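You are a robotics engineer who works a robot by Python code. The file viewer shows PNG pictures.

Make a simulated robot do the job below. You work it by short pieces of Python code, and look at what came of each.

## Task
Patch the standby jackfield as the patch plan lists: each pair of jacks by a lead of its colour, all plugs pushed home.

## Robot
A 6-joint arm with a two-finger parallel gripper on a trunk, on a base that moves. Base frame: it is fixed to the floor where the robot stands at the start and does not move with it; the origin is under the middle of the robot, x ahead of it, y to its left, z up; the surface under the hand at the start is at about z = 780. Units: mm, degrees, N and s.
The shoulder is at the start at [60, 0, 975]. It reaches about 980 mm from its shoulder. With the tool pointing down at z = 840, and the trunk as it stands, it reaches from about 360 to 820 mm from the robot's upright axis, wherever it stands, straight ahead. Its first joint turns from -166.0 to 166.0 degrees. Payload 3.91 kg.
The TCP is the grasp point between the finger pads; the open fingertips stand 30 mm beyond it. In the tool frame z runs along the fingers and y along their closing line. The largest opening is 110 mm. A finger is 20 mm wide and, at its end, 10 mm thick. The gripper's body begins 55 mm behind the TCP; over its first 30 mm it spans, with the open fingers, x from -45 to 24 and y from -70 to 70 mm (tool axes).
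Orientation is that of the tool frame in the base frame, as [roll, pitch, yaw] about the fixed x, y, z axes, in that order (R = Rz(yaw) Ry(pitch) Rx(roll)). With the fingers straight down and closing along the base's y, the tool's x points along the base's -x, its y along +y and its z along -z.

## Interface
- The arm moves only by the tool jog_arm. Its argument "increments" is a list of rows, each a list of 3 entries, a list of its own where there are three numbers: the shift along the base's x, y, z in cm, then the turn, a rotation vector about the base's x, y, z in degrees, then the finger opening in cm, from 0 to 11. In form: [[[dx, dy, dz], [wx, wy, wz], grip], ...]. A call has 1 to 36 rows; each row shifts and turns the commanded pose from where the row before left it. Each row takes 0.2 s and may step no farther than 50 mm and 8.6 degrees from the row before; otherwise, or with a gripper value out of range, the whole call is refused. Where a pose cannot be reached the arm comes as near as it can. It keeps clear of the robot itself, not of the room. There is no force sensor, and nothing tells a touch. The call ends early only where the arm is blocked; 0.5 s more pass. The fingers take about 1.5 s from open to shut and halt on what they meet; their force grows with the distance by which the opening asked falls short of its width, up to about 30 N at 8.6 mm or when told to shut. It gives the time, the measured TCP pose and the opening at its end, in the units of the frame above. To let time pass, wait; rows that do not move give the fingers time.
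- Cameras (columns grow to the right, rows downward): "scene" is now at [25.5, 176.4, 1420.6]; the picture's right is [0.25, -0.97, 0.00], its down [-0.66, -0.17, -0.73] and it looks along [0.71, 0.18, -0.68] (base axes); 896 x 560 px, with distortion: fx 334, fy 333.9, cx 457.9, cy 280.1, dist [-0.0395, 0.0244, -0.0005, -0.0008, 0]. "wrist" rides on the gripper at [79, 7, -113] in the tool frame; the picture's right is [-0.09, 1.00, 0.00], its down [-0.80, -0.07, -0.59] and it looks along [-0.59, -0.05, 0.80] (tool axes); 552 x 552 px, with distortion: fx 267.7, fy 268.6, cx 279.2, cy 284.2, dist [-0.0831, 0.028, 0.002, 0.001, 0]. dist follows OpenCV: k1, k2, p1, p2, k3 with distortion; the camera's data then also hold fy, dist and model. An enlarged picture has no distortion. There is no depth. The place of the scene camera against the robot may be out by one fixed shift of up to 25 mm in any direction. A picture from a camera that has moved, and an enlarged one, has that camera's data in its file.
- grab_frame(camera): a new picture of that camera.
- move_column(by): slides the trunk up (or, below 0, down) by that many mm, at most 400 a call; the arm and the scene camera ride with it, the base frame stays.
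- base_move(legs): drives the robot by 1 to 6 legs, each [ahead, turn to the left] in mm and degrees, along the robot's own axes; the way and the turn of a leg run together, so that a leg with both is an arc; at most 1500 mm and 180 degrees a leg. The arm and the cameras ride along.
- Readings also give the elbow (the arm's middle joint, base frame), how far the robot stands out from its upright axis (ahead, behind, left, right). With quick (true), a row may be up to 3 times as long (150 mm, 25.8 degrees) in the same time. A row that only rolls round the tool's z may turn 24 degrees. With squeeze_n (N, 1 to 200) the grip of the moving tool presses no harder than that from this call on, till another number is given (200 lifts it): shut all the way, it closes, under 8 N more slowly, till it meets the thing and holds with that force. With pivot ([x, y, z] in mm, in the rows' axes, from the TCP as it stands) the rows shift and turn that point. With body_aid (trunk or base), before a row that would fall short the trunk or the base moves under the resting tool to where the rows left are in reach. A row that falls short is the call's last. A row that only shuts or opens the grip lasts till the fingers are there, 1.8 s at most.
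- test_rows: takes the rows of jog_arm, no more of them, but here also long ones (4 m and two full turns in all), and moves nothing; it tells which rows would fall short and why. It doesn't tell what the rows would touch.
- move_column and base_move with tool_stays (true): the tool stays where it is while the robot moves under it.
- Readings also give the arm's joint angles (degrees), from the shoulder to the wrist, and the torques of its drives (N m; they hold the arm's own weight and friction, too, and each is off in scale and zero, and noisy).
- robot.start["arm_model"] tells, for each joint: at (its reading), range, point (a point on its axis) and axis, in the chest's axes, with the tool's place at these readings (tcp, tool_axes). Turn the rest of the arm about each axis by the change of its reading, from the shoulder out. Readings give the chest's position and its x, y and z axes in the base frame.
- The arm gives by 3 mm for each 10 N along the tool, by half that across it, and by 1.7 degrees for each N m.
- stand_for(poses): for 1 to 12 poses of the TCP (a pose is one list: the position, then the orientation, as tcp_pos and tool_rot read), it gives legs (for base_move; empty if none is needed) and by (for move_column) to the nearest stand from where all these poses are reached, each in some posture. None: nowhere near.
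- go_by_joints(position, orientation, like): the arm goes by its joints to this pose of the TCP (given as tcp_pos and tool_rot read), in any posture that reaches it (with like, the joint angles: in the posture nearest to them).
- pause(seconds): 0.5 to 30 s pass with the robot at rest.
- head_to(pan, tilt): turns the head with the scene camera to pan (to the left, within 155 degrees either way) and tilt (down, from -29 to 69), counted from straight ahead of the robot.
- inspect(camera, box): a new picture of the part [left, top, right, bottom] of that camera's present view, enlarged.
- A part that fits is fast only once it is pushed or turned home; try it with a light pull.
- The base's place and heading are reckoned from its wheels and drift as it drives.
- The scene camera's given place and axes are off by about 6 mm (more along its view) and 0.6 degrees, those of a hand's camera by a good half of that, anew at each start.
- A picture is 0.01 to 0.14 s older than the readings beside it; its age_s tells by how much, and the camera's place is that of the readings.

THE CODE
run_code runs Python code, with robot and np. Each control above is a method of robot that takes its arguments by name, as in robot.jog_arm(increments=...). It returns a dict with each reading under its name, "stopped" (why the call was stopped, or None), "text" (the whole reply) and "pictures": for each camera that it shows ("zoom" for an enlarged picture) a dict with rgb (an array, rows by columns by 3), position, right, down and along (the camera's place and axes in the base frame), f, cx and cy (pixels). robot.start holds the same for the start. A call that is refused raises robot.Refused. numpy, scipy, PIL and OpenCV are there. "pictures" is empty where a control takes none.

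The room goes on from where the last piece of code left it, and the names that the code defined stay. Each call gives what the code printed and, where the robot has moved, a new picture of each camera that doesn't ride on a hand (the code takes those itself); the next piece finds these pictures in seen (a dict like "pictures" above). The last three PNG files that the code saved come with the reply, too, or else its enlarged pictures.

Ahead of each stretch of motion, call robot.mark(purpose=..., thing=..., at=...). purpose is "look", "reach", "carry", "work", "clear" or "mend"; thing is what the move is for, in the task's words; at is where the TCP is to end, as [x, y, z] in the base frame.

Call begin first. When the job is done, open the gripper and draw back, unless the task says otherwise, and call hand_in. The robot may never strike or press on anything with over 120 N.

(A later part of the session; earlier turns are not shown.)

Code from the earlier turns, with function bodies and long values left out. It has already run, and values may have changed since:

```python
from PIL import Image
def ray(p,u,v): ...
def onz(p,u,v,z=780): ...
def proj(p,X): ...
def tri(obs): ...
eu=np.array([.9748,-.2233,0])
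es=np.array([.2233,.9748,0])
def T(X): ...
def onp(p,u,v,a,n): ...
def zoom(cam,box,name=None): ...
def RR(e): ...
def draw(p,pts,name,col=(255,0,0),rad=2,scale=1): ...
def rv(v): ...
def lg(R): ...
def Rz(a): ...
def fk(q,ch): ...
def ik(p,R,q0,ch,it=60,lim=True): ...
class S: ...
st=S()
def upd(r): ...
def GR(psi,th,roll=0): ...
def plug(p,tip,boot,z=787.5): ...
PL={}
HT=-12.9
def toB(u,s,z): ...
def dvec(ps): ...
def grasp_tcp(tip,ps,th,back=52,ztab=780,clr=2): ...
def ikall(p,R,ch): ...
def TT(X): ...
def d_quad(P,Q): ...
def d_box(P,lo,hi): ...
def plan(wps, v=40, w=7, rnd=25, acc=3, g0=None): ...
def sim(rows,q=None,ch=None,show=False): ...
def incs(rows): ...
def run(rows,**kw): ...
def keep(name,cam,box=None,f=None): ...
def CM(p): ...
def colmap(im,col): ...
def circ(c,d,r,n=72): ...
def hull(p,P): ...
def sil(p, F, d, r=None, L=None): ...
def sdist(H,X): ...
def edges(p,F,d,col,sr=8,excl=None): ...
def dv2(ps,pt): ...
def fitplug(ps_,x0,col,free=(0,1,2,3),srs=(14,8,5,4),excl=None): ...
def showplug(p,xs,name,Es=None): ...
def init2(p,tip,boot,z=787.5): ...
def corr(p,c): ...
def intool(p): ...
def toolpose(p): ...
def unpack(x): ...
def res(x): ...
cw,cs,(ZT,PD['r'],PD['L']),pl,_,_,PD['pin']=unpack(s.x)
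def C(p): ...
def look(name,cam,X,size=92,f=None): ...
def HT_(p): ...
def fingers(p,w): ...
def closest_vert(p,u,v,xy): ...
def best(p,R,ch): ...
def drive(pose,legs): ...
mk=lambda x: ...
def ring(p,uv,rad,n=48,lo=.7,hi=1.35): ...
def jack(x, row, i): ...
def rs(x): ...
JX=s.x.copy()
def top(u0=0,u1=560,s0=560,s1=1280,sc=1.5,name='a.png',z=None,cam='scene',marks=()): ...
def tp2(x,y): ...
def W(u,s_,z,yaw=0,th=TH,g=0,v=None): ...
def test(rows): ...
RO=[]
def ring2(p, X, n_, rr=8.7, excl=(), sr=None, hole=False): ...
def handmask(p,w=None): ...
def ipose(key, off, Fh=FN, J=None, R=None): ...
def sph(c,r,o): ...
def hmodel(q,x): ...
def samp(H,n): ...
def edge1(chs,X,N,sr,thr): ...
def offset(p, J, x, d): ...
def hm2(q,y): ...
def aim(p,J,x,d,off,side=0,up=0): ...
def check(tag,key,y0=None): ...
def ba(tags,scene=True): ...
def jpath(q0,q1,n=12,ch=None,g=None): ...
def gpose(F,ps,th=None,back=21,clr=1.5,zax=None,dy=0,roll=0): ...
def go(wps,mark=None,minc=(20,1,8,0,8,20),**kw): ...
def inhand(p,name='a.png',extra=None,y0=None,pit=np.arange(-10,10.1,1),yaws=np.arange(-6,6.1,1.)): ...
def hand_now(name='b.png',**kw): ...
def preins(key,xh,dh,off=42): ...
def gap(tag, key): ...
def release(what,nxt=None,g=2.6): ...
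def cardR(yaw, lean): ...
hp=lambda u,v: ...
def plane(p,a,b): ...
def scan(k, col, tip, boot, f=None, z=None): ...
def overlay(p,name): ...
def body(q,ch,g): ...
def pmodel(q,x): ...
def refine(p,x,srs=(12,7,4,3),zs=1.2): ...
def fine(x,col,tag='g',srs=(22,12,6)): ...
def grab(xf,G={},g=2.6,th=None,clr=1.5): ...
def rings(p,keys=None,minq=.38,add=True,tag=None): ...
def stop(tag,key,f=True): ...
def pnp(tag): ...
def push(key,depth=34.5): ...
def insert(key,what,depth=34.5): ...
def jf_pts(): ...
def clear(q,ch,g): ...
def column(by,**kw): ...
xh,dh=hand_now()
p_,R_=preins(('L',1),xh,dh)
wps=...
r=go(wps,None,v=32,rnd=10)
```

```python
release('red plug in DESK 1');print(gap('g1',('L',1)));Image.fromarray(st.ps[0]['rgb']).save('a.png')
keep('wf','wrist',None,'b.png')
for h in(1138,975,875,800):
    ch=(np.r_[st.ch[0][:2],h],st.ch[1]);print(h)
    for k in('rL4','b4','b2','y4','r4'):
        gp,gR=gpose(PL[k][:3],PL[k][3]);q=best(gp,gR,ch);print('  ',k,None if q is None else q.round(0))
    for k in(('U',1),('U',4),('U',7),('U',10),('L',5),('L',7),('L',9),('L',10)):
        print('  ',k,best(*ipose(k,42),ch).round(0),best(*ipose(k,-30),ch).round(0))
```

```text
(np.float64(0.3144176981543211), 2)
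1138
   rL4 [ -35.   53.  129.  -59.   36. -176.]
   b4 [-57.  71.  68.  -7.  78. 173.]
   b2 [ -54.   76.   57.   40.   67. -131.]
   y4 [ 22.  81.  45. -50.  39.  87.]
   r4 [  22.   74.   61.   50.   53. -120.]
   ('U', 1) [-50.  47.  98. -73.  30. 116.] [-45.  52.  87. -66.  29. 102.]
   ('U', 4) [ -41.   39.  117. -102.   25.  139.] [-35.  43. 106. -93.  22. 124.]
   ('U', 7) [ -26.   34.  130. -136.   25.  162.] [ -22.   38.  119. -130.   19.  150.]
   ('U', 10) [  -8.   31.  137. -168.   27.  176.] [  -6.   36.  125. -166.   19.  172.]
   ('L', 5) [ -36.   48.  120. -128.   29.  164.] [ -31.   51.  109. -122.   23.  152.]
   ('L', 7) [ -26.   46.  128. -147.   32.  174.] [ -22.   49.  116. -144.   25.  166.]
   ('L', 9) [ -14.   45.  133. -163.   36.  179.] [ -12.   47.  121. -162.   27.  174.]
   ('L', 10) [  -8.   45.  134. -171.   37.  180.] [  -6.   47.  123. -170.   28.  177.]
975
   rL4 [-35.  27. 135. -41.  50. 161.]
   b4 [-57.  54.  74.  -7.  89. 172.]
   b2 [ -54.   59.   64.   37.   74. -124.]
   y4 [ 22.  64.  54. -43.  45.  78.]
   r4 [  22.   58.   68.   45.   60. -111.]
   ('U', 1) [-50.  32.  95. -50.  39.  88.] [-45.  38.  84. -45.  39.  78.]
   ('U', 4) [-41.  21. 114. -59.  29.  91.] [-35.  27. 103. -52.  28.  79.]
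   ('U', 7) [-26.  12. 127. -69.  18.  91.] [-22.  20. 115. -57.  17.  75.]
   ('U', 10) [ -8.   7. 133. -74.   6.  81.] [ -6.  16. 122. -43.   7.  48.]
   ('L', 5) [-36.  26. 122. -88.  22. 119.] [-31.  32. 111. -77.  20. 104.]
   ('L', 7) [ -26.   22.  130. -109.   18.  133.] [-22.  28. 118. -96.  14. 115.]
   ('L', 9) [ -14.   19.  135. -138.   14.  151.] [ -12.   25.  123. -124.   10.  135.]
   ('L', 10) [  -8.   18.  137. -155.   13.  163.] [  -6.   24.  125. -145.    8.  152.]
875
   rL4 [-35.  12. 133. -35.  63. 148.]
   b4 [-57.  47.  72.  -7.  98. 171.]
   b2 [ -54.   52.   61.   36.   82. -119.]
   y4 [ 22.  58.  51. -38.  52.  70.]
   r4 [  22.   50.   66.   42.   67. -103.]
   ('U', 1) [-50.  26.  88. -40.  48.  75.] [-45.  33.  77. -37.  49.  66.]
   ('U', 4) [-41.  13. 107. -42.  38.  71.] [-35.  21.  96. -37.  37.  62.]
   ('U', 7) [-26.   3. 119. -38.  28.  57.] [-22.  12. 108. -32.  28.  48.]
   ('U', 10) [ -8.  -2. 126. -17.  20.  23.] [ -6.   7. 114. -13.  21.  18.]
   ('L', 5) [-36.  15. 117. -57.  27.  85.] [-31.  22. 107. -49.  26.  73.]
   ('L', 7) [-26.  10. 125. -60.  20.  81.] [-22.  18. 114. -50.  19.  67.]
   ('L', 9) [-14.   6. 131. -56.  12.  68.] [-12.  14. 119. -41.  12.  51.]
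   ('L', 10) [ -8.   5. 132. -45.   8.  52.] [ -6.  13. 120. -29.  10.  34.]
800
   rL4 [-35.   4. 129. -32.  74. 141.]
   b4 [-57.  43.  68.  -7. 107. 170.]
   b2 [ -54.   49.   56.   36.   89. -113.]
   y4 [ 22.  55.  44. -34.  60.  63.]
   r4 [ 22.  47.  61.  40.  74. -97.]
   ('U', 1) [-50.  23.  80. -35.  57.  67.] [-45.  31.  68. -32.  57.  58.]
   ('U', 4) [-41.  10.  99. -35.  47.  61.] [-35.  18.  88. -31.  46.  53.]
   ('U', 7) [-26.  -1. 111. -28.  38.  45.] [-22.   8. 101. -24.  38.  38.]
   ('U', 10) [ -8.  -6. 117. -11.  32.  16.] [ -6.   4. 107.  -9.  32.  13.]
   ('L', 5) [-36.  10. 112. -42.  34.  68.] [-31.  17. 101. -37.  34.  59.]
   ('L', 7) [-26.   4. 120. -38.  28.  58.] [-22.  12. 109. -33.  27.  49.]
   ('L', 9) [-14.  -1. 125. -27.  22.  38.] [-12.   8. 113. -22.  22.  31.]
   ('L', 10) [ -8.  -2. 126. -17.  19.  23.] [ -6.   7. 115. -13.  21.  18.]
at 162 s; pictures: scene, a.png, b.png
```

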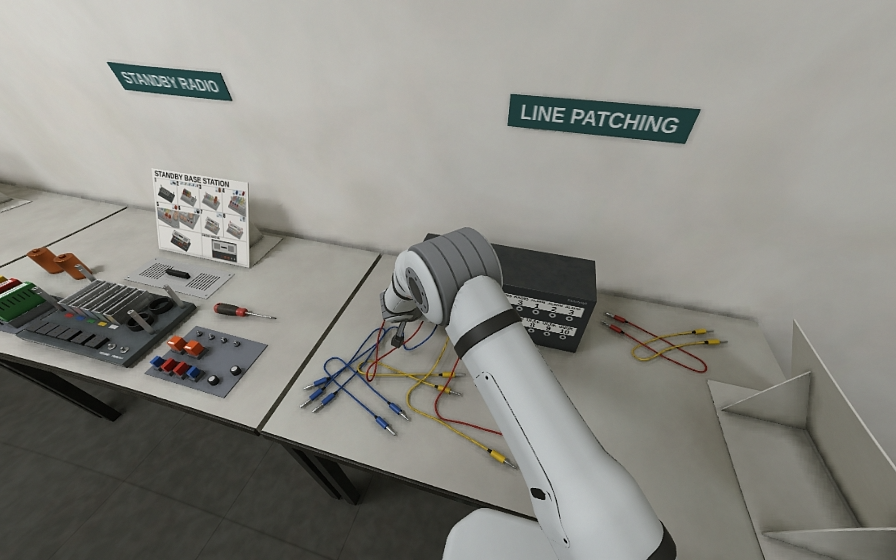

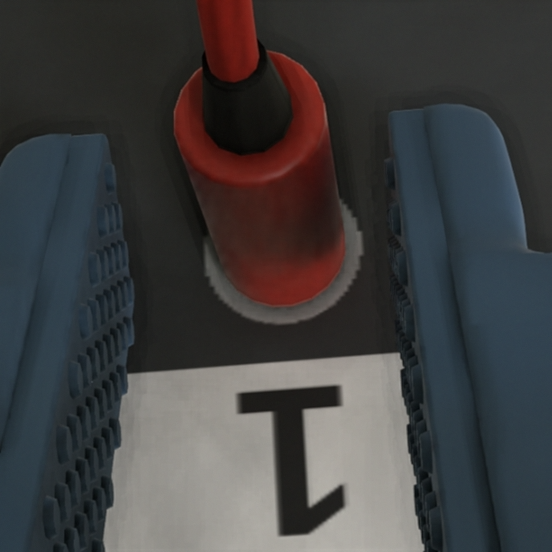

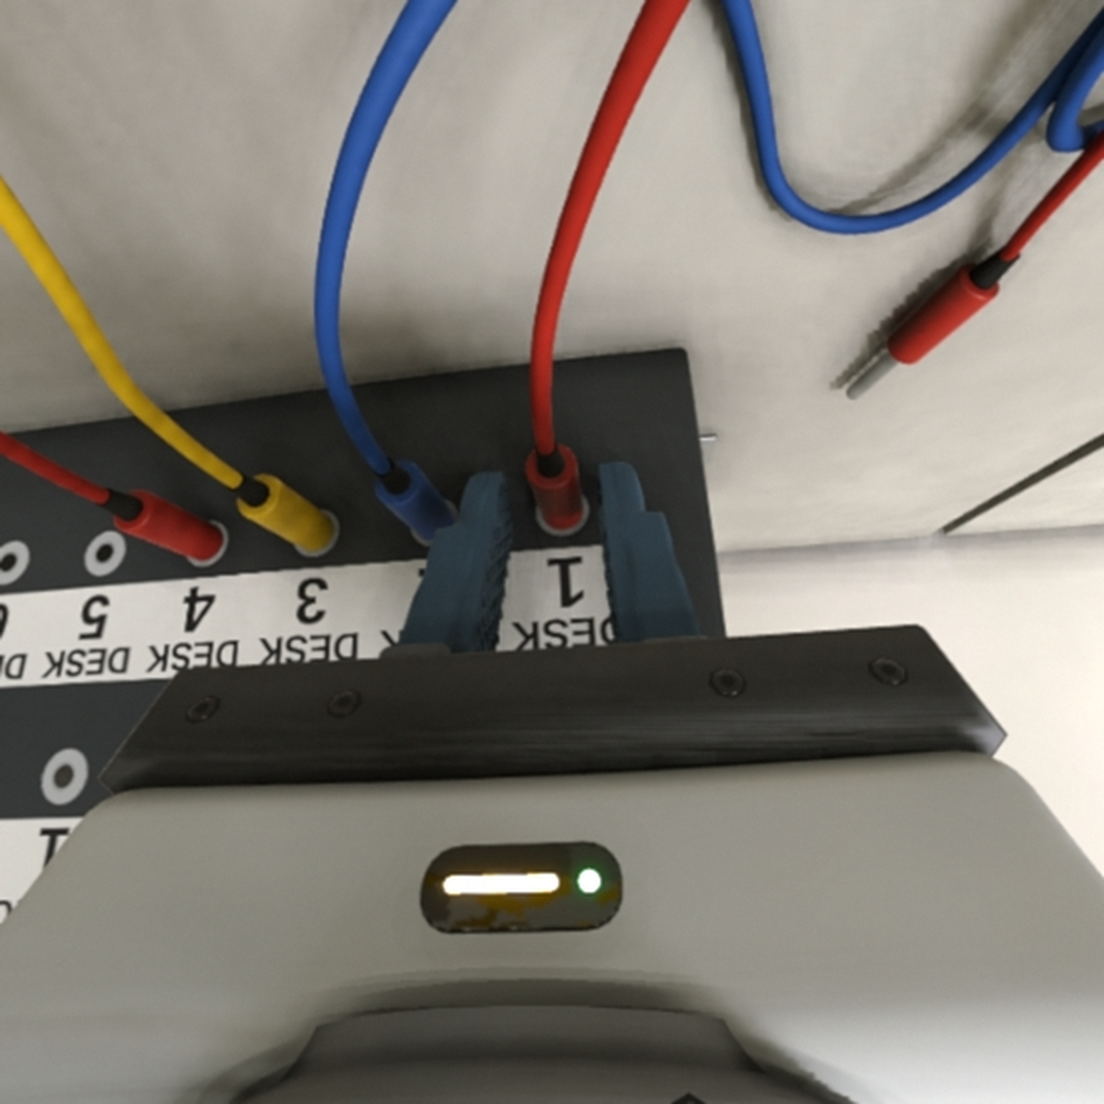

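```python
x=PL['rL4'];gp,gR=gpose(x[:3],x[3]);n=dvec(JX[3]);DZ=238
wps=[(st.cp+[0,0,26]-n*10,st.cR,2.6,18),W(345,965,985,-5,38,2.7,32),W(240,800,1085,-45,36,2.8),(gp+[0,0,36+DZ],gR,2.8,30)]
r=go(wps,('reach','red lead from DESK 4, free plug',gp),v=40,w=7.5,rnd=16)
if r:
    column(-DZ);xf=fine(x,'r')
```

```text
rows 20 ikerr 0.0 maxdq 4.1 min|j6| 29.1 clear [381.   9.  33.  64. 113. 279.] at [19  0  0  0  0  0] endq [-35.  11. 133. -34.  65. 147.]
every row is in reach ... 
t 166.0 tcp [ 537.1  559.7 1090.1] err [-1.58 -0.62  3.03] [0.11, 0.06, -0.28] w 27.5 q [-35.   10.4 132.7 -33.7  65.1 146.9] chz 1139.7
t 169.4 None chz 903.4 tcp-cp [-0.08  0.08  1.43]
plug [152.18 606.74 789.84] -88.3 pitch -0.7 shift [-0.8   6.1   1.34 -0.15 -0.72] track [-1.96  1.49  2.84]
at 169 s; pictures: scene, a.png
```

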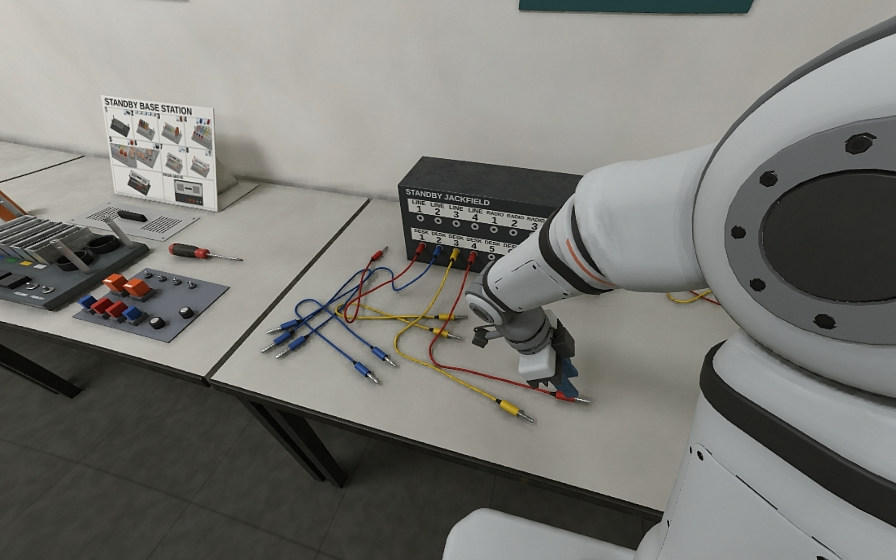

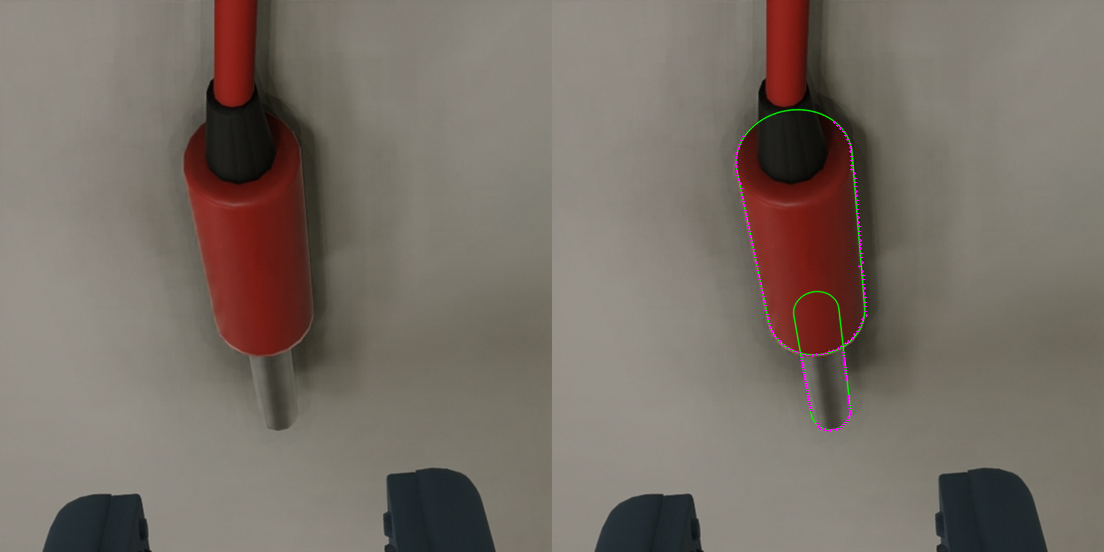

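```python
sh=np.array([-1,.8,2.]);st.cp=st.cp+sh;st.err=st.err-sh
xh,dh=grab(xf)
if 11.5<st.w<13.3:
    p_,R_=preins(('U',1),xh,dh)
    wps=[(st.cp+[0,0,45],st.cR,0,24),W(200,730,1010,-60,38),W(262,900,1175,-20,40),W(295,1020,1090,0,38),(p_+[0,0,30]-dvec(HT)*14+es*10,R_,0,24),(p_,R_,0,20)]
    r=go(wps,('carry','red lead to LINE 1',ipose(('U',1),-29.5)[0]),v=38,w=7,rnd=18)
    if r: check('u1',('U',1));keep('wf','wrist',None,'b.png');top(60,560,760,1280,sc=2,name='c.png')
```

```text
t 171.3 tcp [539.  565.2 812.3] err [ 0.08 -0.5  -0.97] [0.03, 0.15, -0.09] w 12.6 q [-35.7  16.5 133.8 -35.4  59.6 152. ] chz 903.3
hand [-0.49  0.13  1.01  0.5   0.14]
rows 26 ikerr 0.0 maxdq 6.8 min|j6| 45.3 clear [353.  77. 103.  14.  64. 347.] at [ 6 25 25  0  0 25] endq [-50.  27.  91. -44.  45.  79.]
every row is in reach ... 
t 177.0 tcp [789.9 863.2 941.1] err [-1.31  0.08 -0.94] [-0.06, 0.42, -0.08] w 12.5 q [-50.5  27.4  90.3 -43.2  45.6  78.7] chz 903.3
pnp [-0.08  0.18  1.71  0.08  0.01  0.04] 0.54 13 hand [-0.89  0.17  1.22  0.46 -0.34] tip off [-42.26   0.52  -0.53] dir [-0.5  -0.32]
at 178 s; pictures: scene, a.png, b.png, c.png
```

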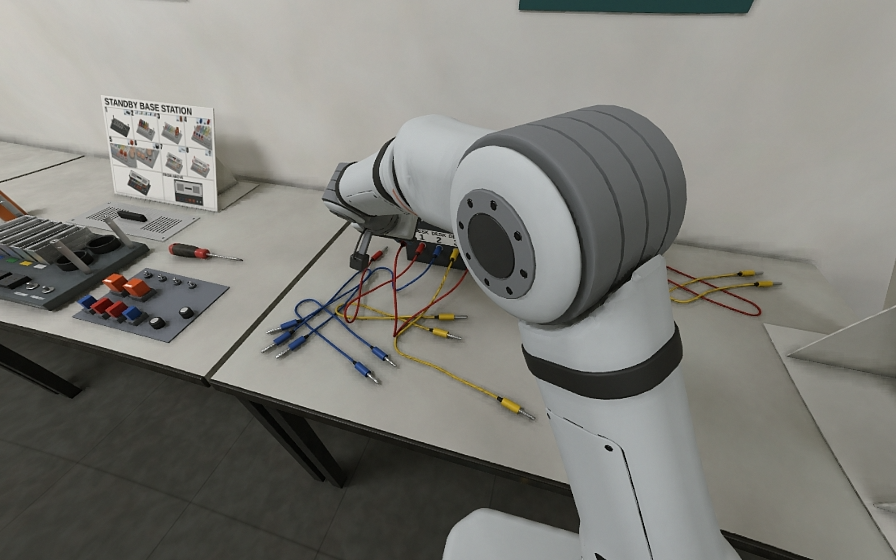

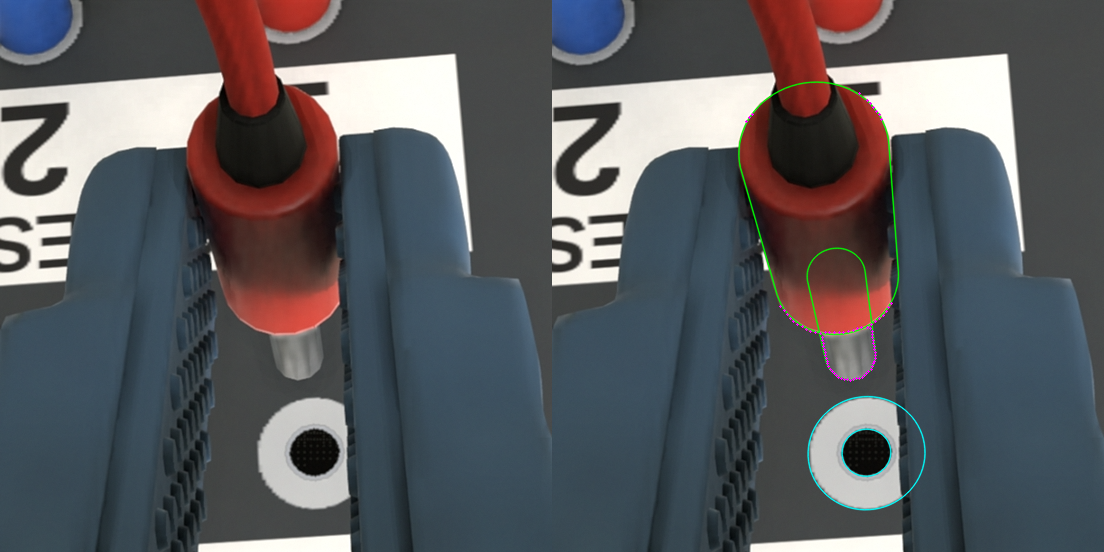

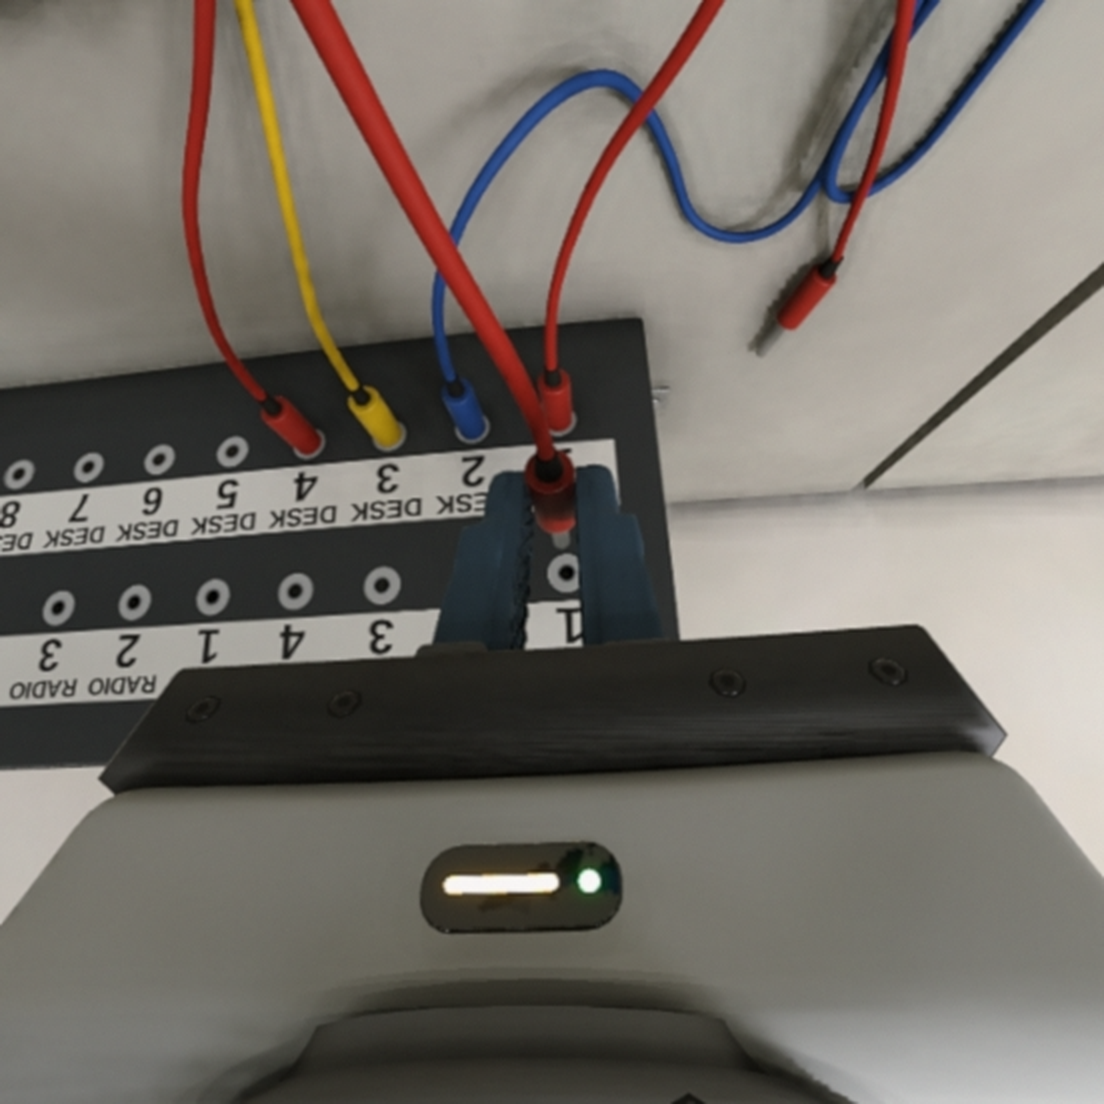

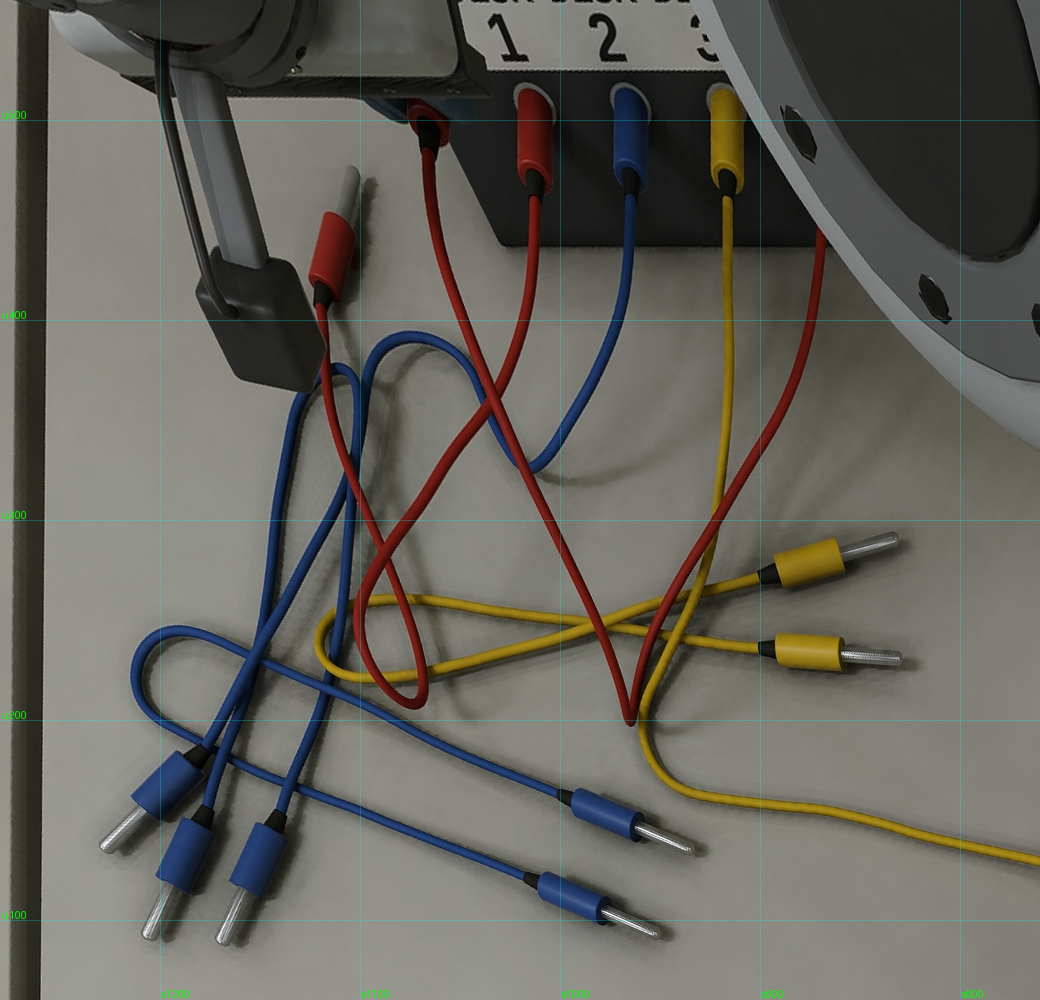

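```python
if insert(('U',1),'red plug in LINE 1') and st.gap<1.3 and st.lag<13:
    release('red plug in LINE 1');print(gap('gu1',('U',1)))
    Image.fromarray(np.hstack([np.array(Image.open('a.png')),st.ps[0]['rgb']])).save('a.png')
    p=look('t','wrist',toB(432,1113,792),110,'b.png');top(60,560,760,1280,sc=2,name='c.png')
```

```text
t 179.2 tcp [829.1 853.7 940.1] err [ 0.51  0.38 -2.12] [-0.01, 0.33, -0.12] w 12.5 q [-47.5  30.4  85.6 -41.9  44.5  74.2] chz 903.3
pnp [1.26 0.03 0.56 0.19 0.06 0.01] 0.51 6 hand [-1.02  0.15  1.25  0.48 -0.31] tip off [-4.27 -0.14 -0.67] dir [-0.    0.05]
stopped None lag 7.2 F 25.8 0.7 -9.2 gap -0.08 4 w 12.5
(np.float64(-0.2274659744041376), 4)
at 182 s; pictures: scene, a.png, b.png, c.png
```

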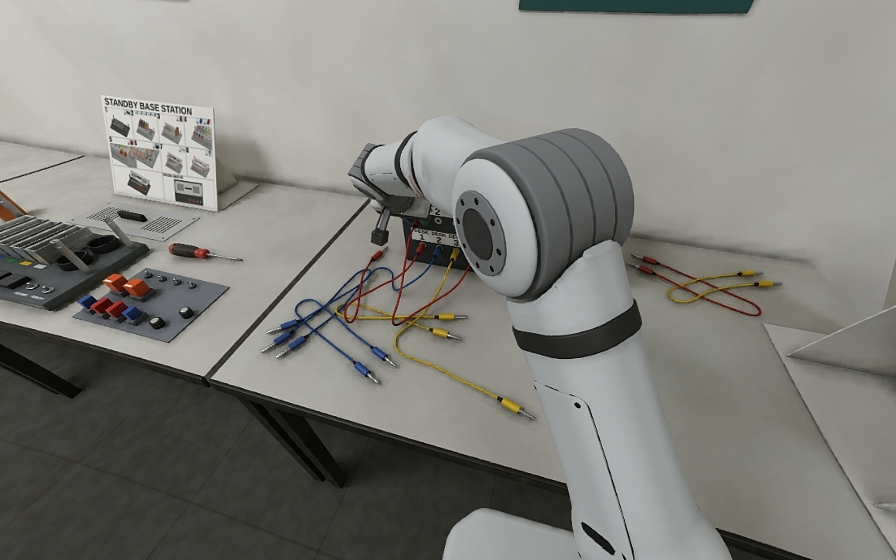

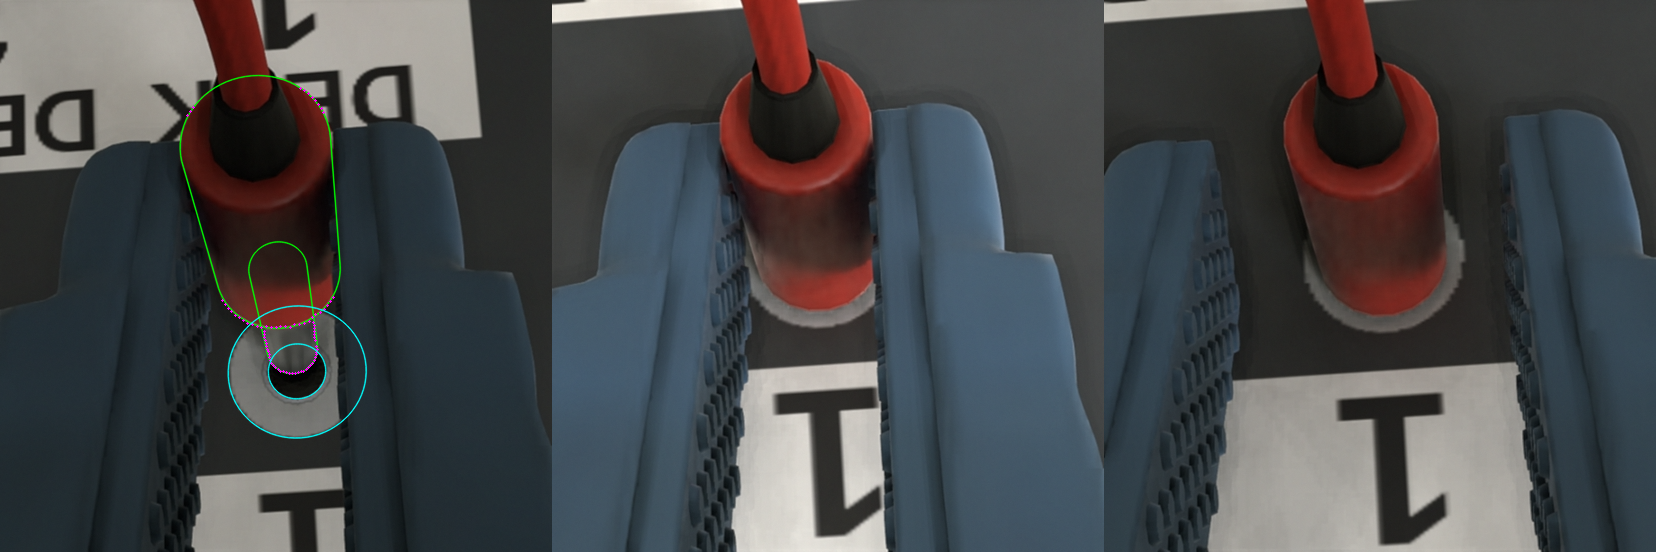

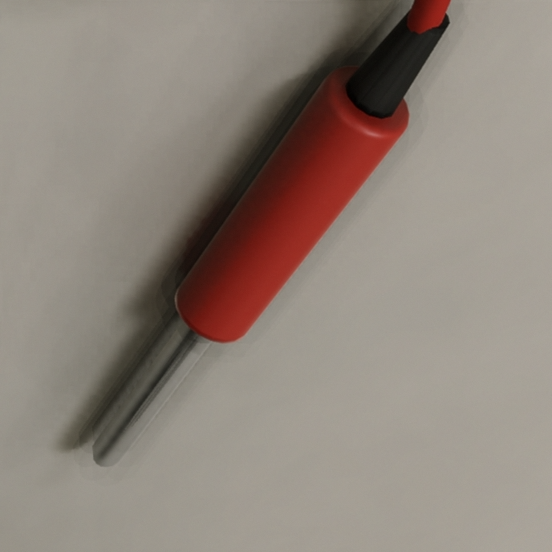

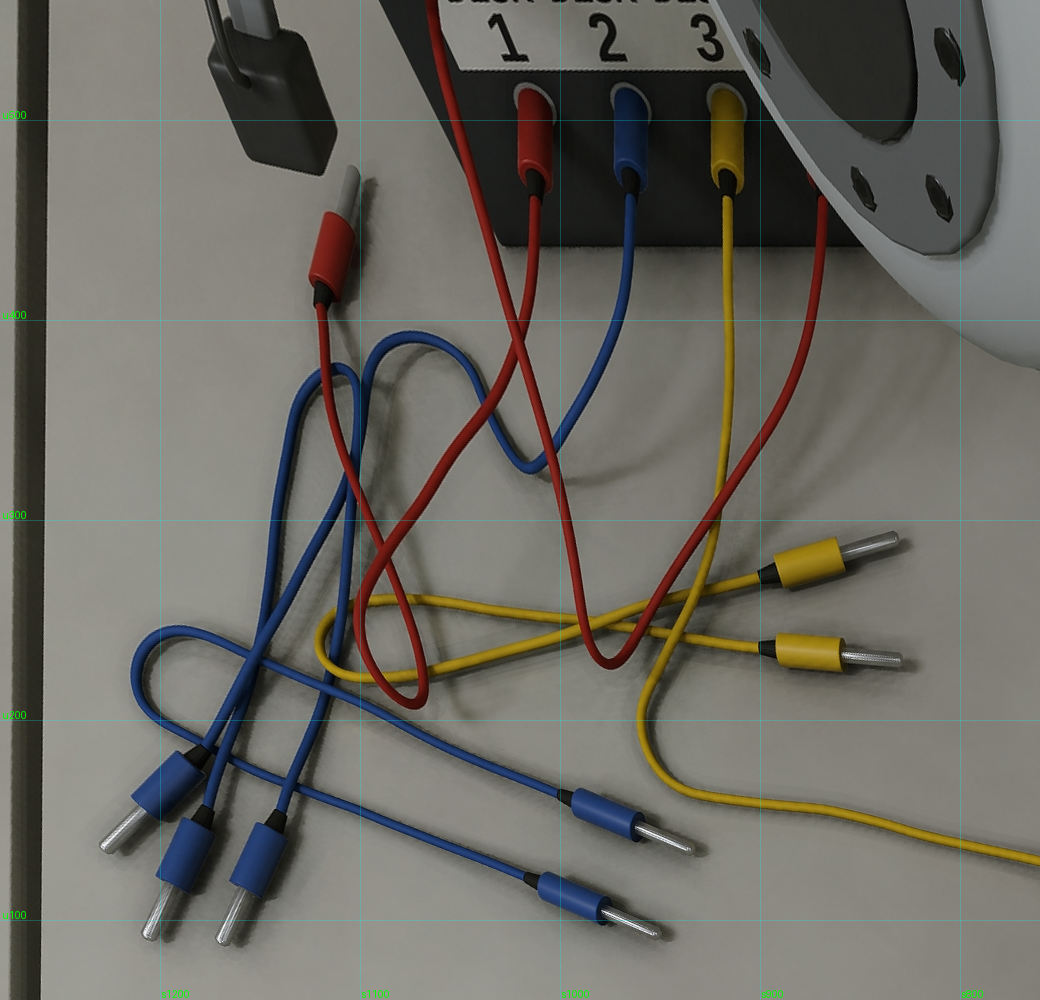

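```python
ps_=look('t2','scene',toB(432,1113,792),56)
x=init2(C(p),(103,461),(429,19),ZT+8);y,E,m=fitplug([C(p),C(ps_)],x,'r',free=(0,1,2,3,4),srs=(24,14,8,5));print(T(y[:3]),y[3]-HT,y[4],m)
y=refine(p,y,srs=(10,6,4));print(T(y[:3]),y[3]-HT,y[4]);Image.open('a.png').save('c.png')
x=y.copy();th=38+float(np.clip(x[4],-8,0))*.7
gp,gR=gpose(x[:3],x[3],th,zax=x[2]-.3);n=dvec(JX[3])
wps=[(st.cp+[0,0,24]-n*10,st.cR,2.6,18),W(372,1020,1000,-4,36,2.7,28),W(388,1115,960,-10,34,2.8),(gp+[0,0,70]-eu*6,gR,2.8),(gp+[0,0,30],gR,2.8,22)]
r=go(wps,('reach','red lead from DESK 1, free plug',gp),minc=(8,1,10,0,8,20),v=34,w=7,rnd=12)
if r:
    p=look('g','wrist',x[:3]-dvec(x[3])*10,110);xf=refine(p,x,srs=(16,10,6,4));tp,tR=toolpose(p);st.err=tp-st.cp;print(T(xf[:3]),xf[3]-HT,xf[4],st.err);keep('wf','wrist',None,'b.png')
```

```text
[ 440.09 1106.83  789.86] -14.966004704039252 1.5949862768651666 0.3419648326293032
[ 438.15 1105.79  791.29] -12.647786086067159 -1.78675721195138
rows 13 ikerr 0.0 maxdq 11.2 min|j6| 45.0 clear [374.   8.  42.  36.  89. 266.] at [ 1  0  0 12 12 12] endq [-53.  61.  43. -37.  65.  80.]
every row is in reach ... 
t 185.0 tcp [893.9 970.8 844.2] err [-0.15 -0.53 -1.59] [-0.07, -0.14, -0.15] w 28.0 q [-52.9  60.8  43.9 -37.8  64.5  80.5] chz 902.6
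[ 440.07 1107.84  789.93] -13.940064446344143 -0.21682801339561072 [0.48 0.2  0.61]
at 185 s; pictures: scene, c.png, a.png, b.png
```

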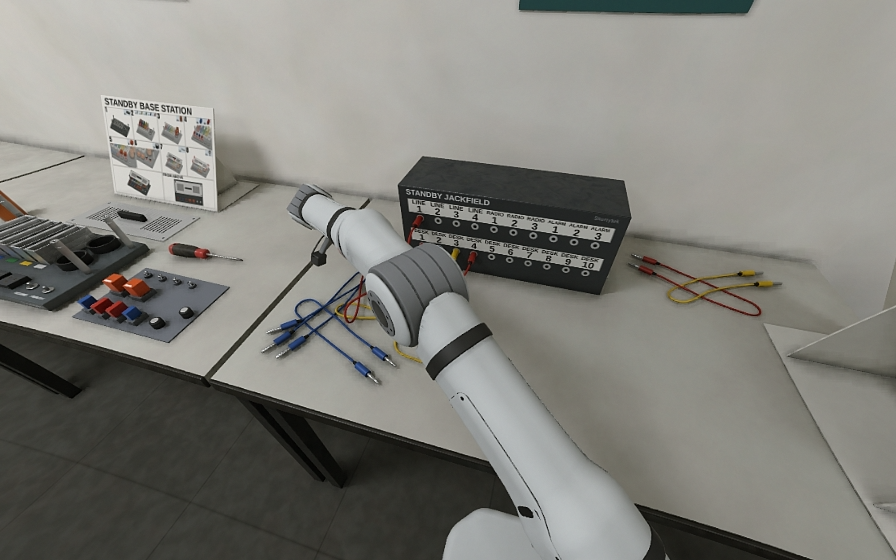

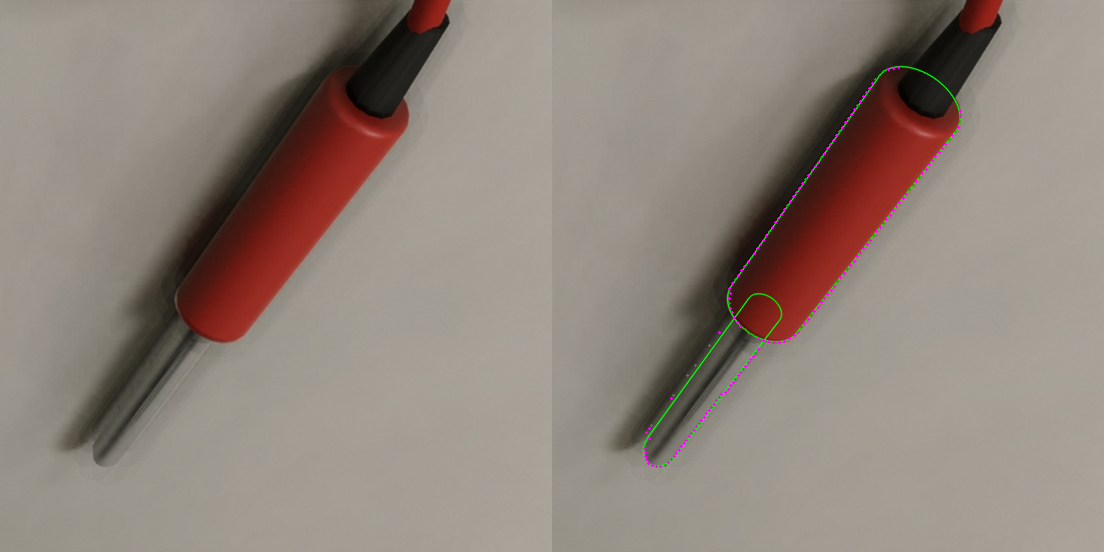

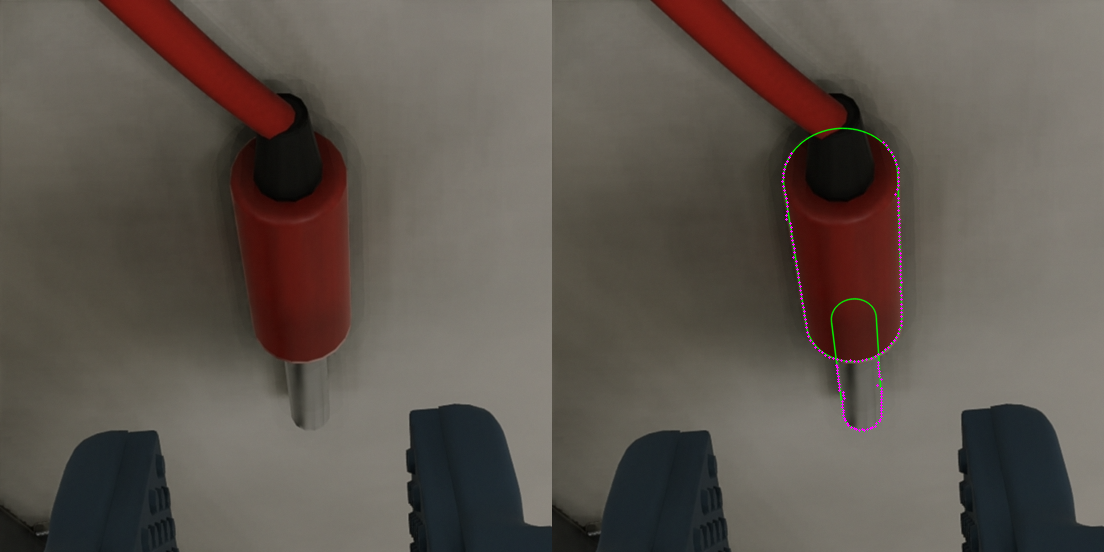

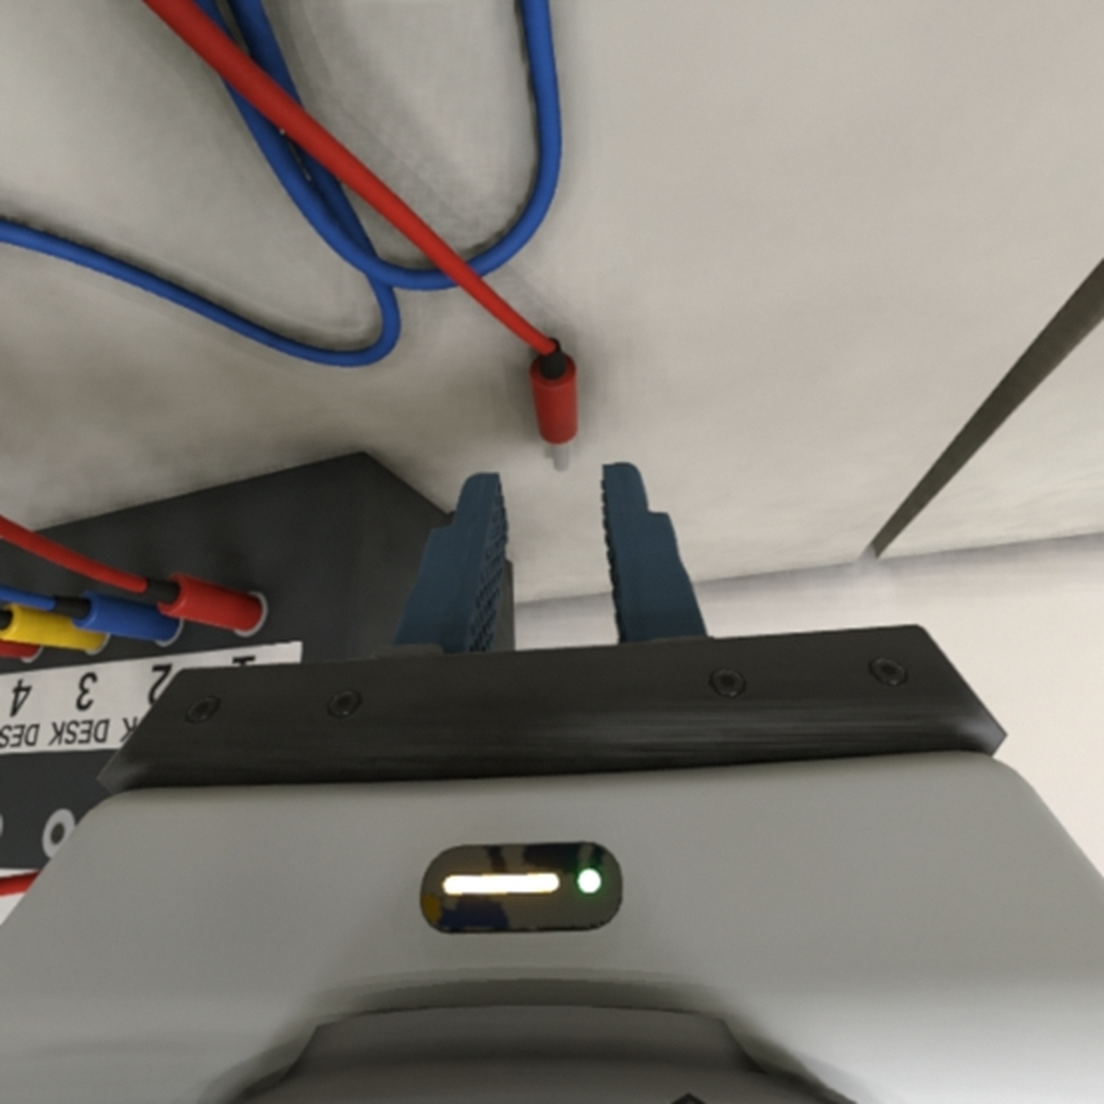

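```python
xh,dh=grab(xf)
if 11.5<st.w<13.3:
    p_,R_=preins(('U',2),xh,dh)
    wps=[(st.cp+[0,0,60]-eu*10,st.cR,0,24),W(345,1095,990,-8,38),W(325,990,1030,0,38),(p_+[0,0,35]-dvec(HT)*8,R_,0,24),(p_,R_,0,20)]
    r=go(wps,('carry','red lead to LINE 2',ipose(('U',2),-29.5)[0]),v=36,w=7,rnd=16)
    if r: check('u2',('U',2));keep('wf','wrist',None,'b.png');top(60,560,760,1280,sc=2,name='c.png')
```

```text
t 186.8 tcp [894.9 972.4 812. ] err [-0.72 -1.22 -1.59] [0.19, 0.02, -0.24] w 12.5 q [-53.2  63.3  44.4 -39.9  62.9  84.4] chz 902.6
hand [-0.89  0.09  1.22  0.39 -0.03]
rows 16 ikerr 0.0 maxdq 8.5 min|j6| 41.7 clear [367.  68.  64.  14.  63. 270.] at [13  0  0  0  0  0] endq [-48.  23.  98. -45.  42.  79.]
every row is in reach ... 
t 191.1 tcp [781.  821.1 941.7] err [-0.88  0.   -0.16] [0.22, 0.25, -0.0] w 12.4 q [-47.5  22.8  97.5 -44.4  41.6  78.5] chz 902.6
pnp [ 0.62 -0.42  0.11  0.1   0.03  0.13] 0.51 14 hand [-1.15  0.13  1.32  0.33 -0.13] tip off [-42.64   0.34   0.22] dir [-0.06 -0.26]
at 191 s; pictures: scene, a.png, b.png, c.png
```

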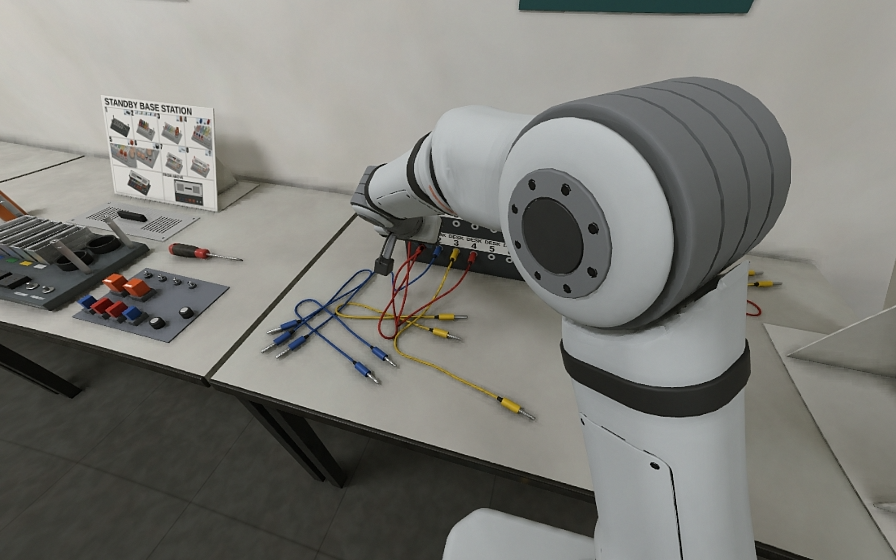

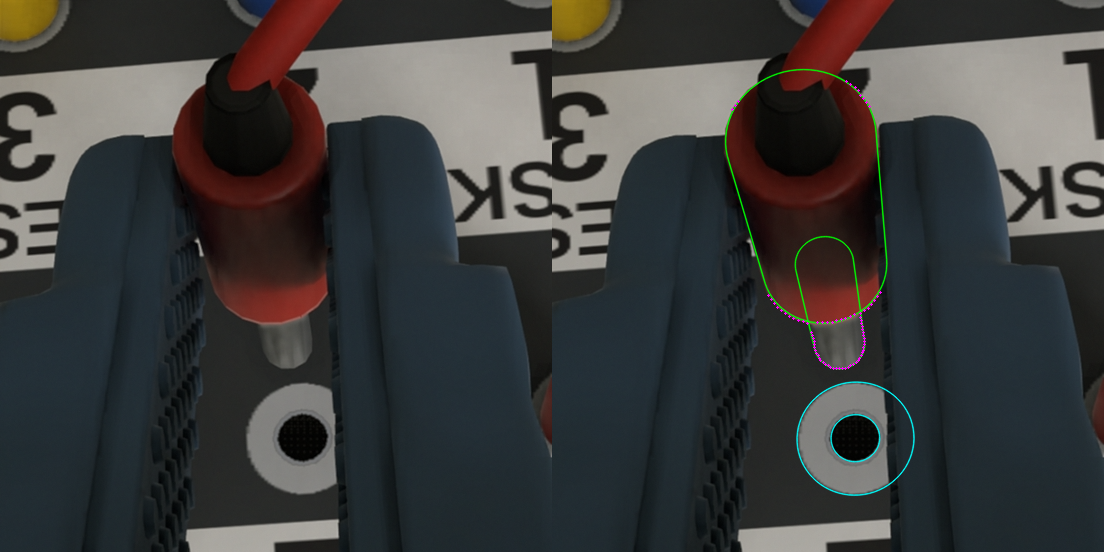

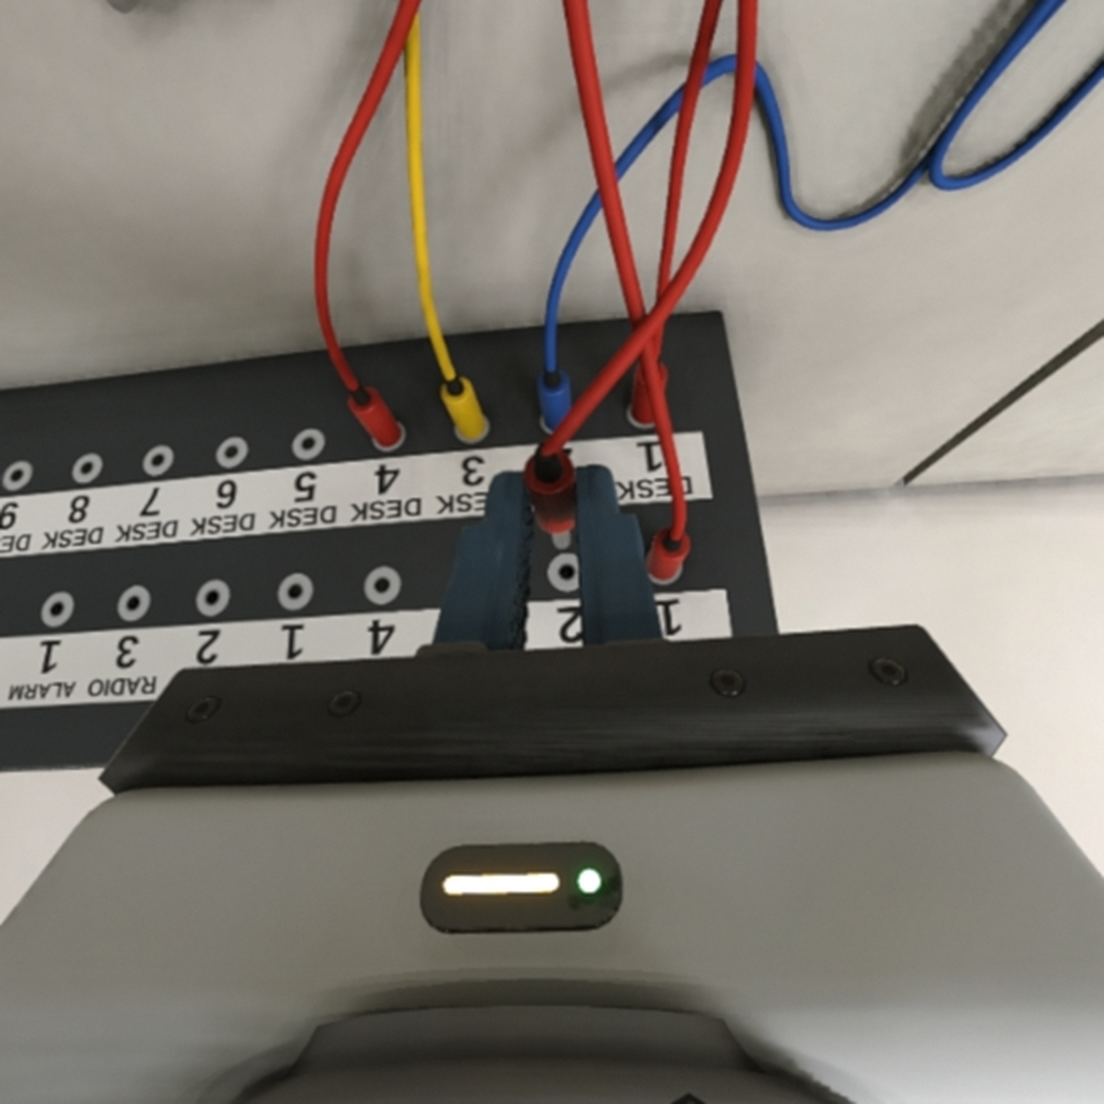

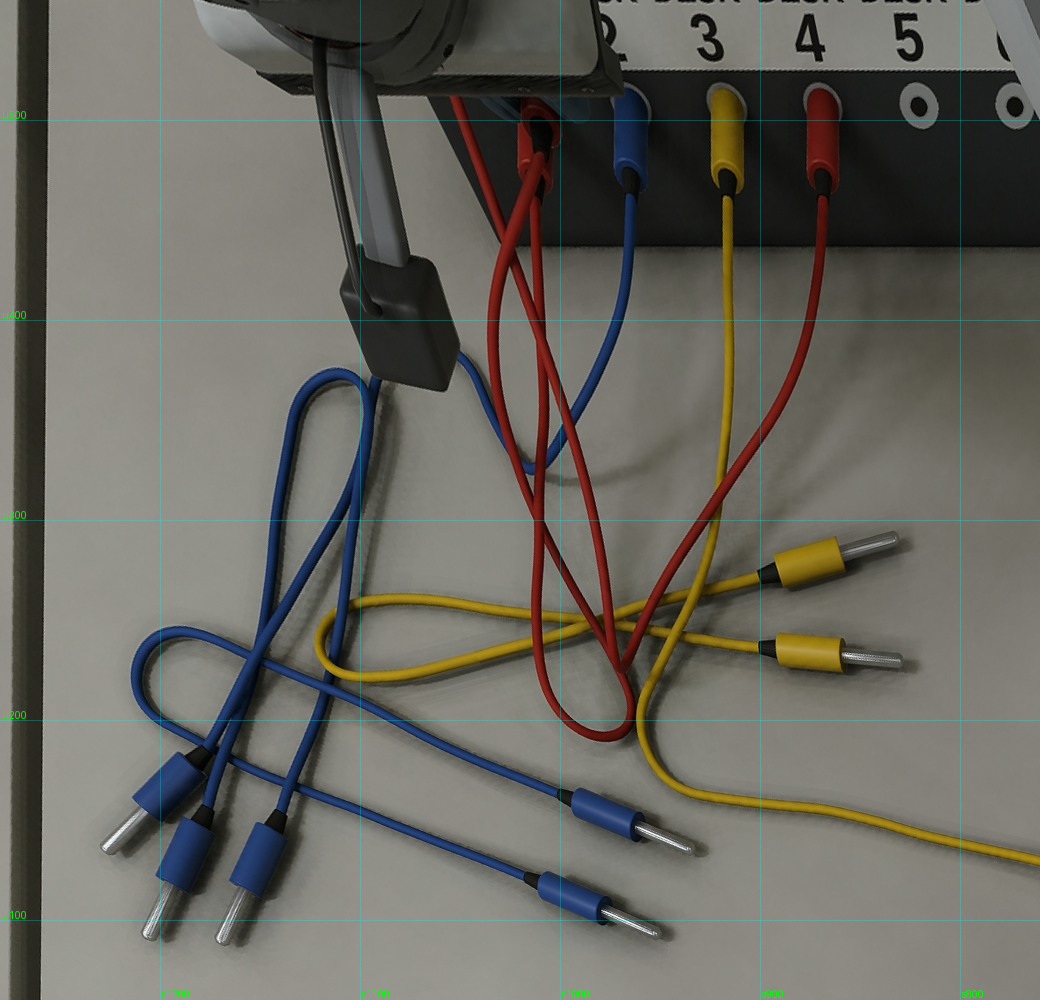

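```python
def seat(key,what):
    if insert(key,what) and st.gap<1.3 and st.lag<13:
        release(what);print('released, gap',gap('g%s%d'%key+str(len(RO)),key))
        Image.fromarray(np.hstack([np.array(Image.open('a.png')),st.ps[0]['rgb']])).save('a.png');return True
    print('STILL HOLDING');return False
seat(('U',2),'red plug in LINE 2');top(20,480,760,1280,sc=2,name='c.png');keep('t','scene',[255,262,405,365],'b.png');
```

```text
t 192.6 tcp [819.9 812.1 939.8] err [ 0.09  0.25 -1.56] [-0.24, 0.01, -0.17] w 12.4 q [-44.6  26.3  92.3 -43.4  41.2  74.4] chz 902.6
pnp [-0.16  0.13  0.37  0.16  0.02  0.06] 0.53 9 hand [-1.13  0.06  1.28  0.26 -0.04] tip off [-3.31 -0.39 -0.16] dir [-0.08  0.32]
stopped None lag 5.6 F 15.4 1.3 -5.0 gap -0.62 5 w 12.4
released, gap (np.float64(-0.44876623108025593), 5)
at 195 s; pictures: scene, a.png, c.png, b.png
```

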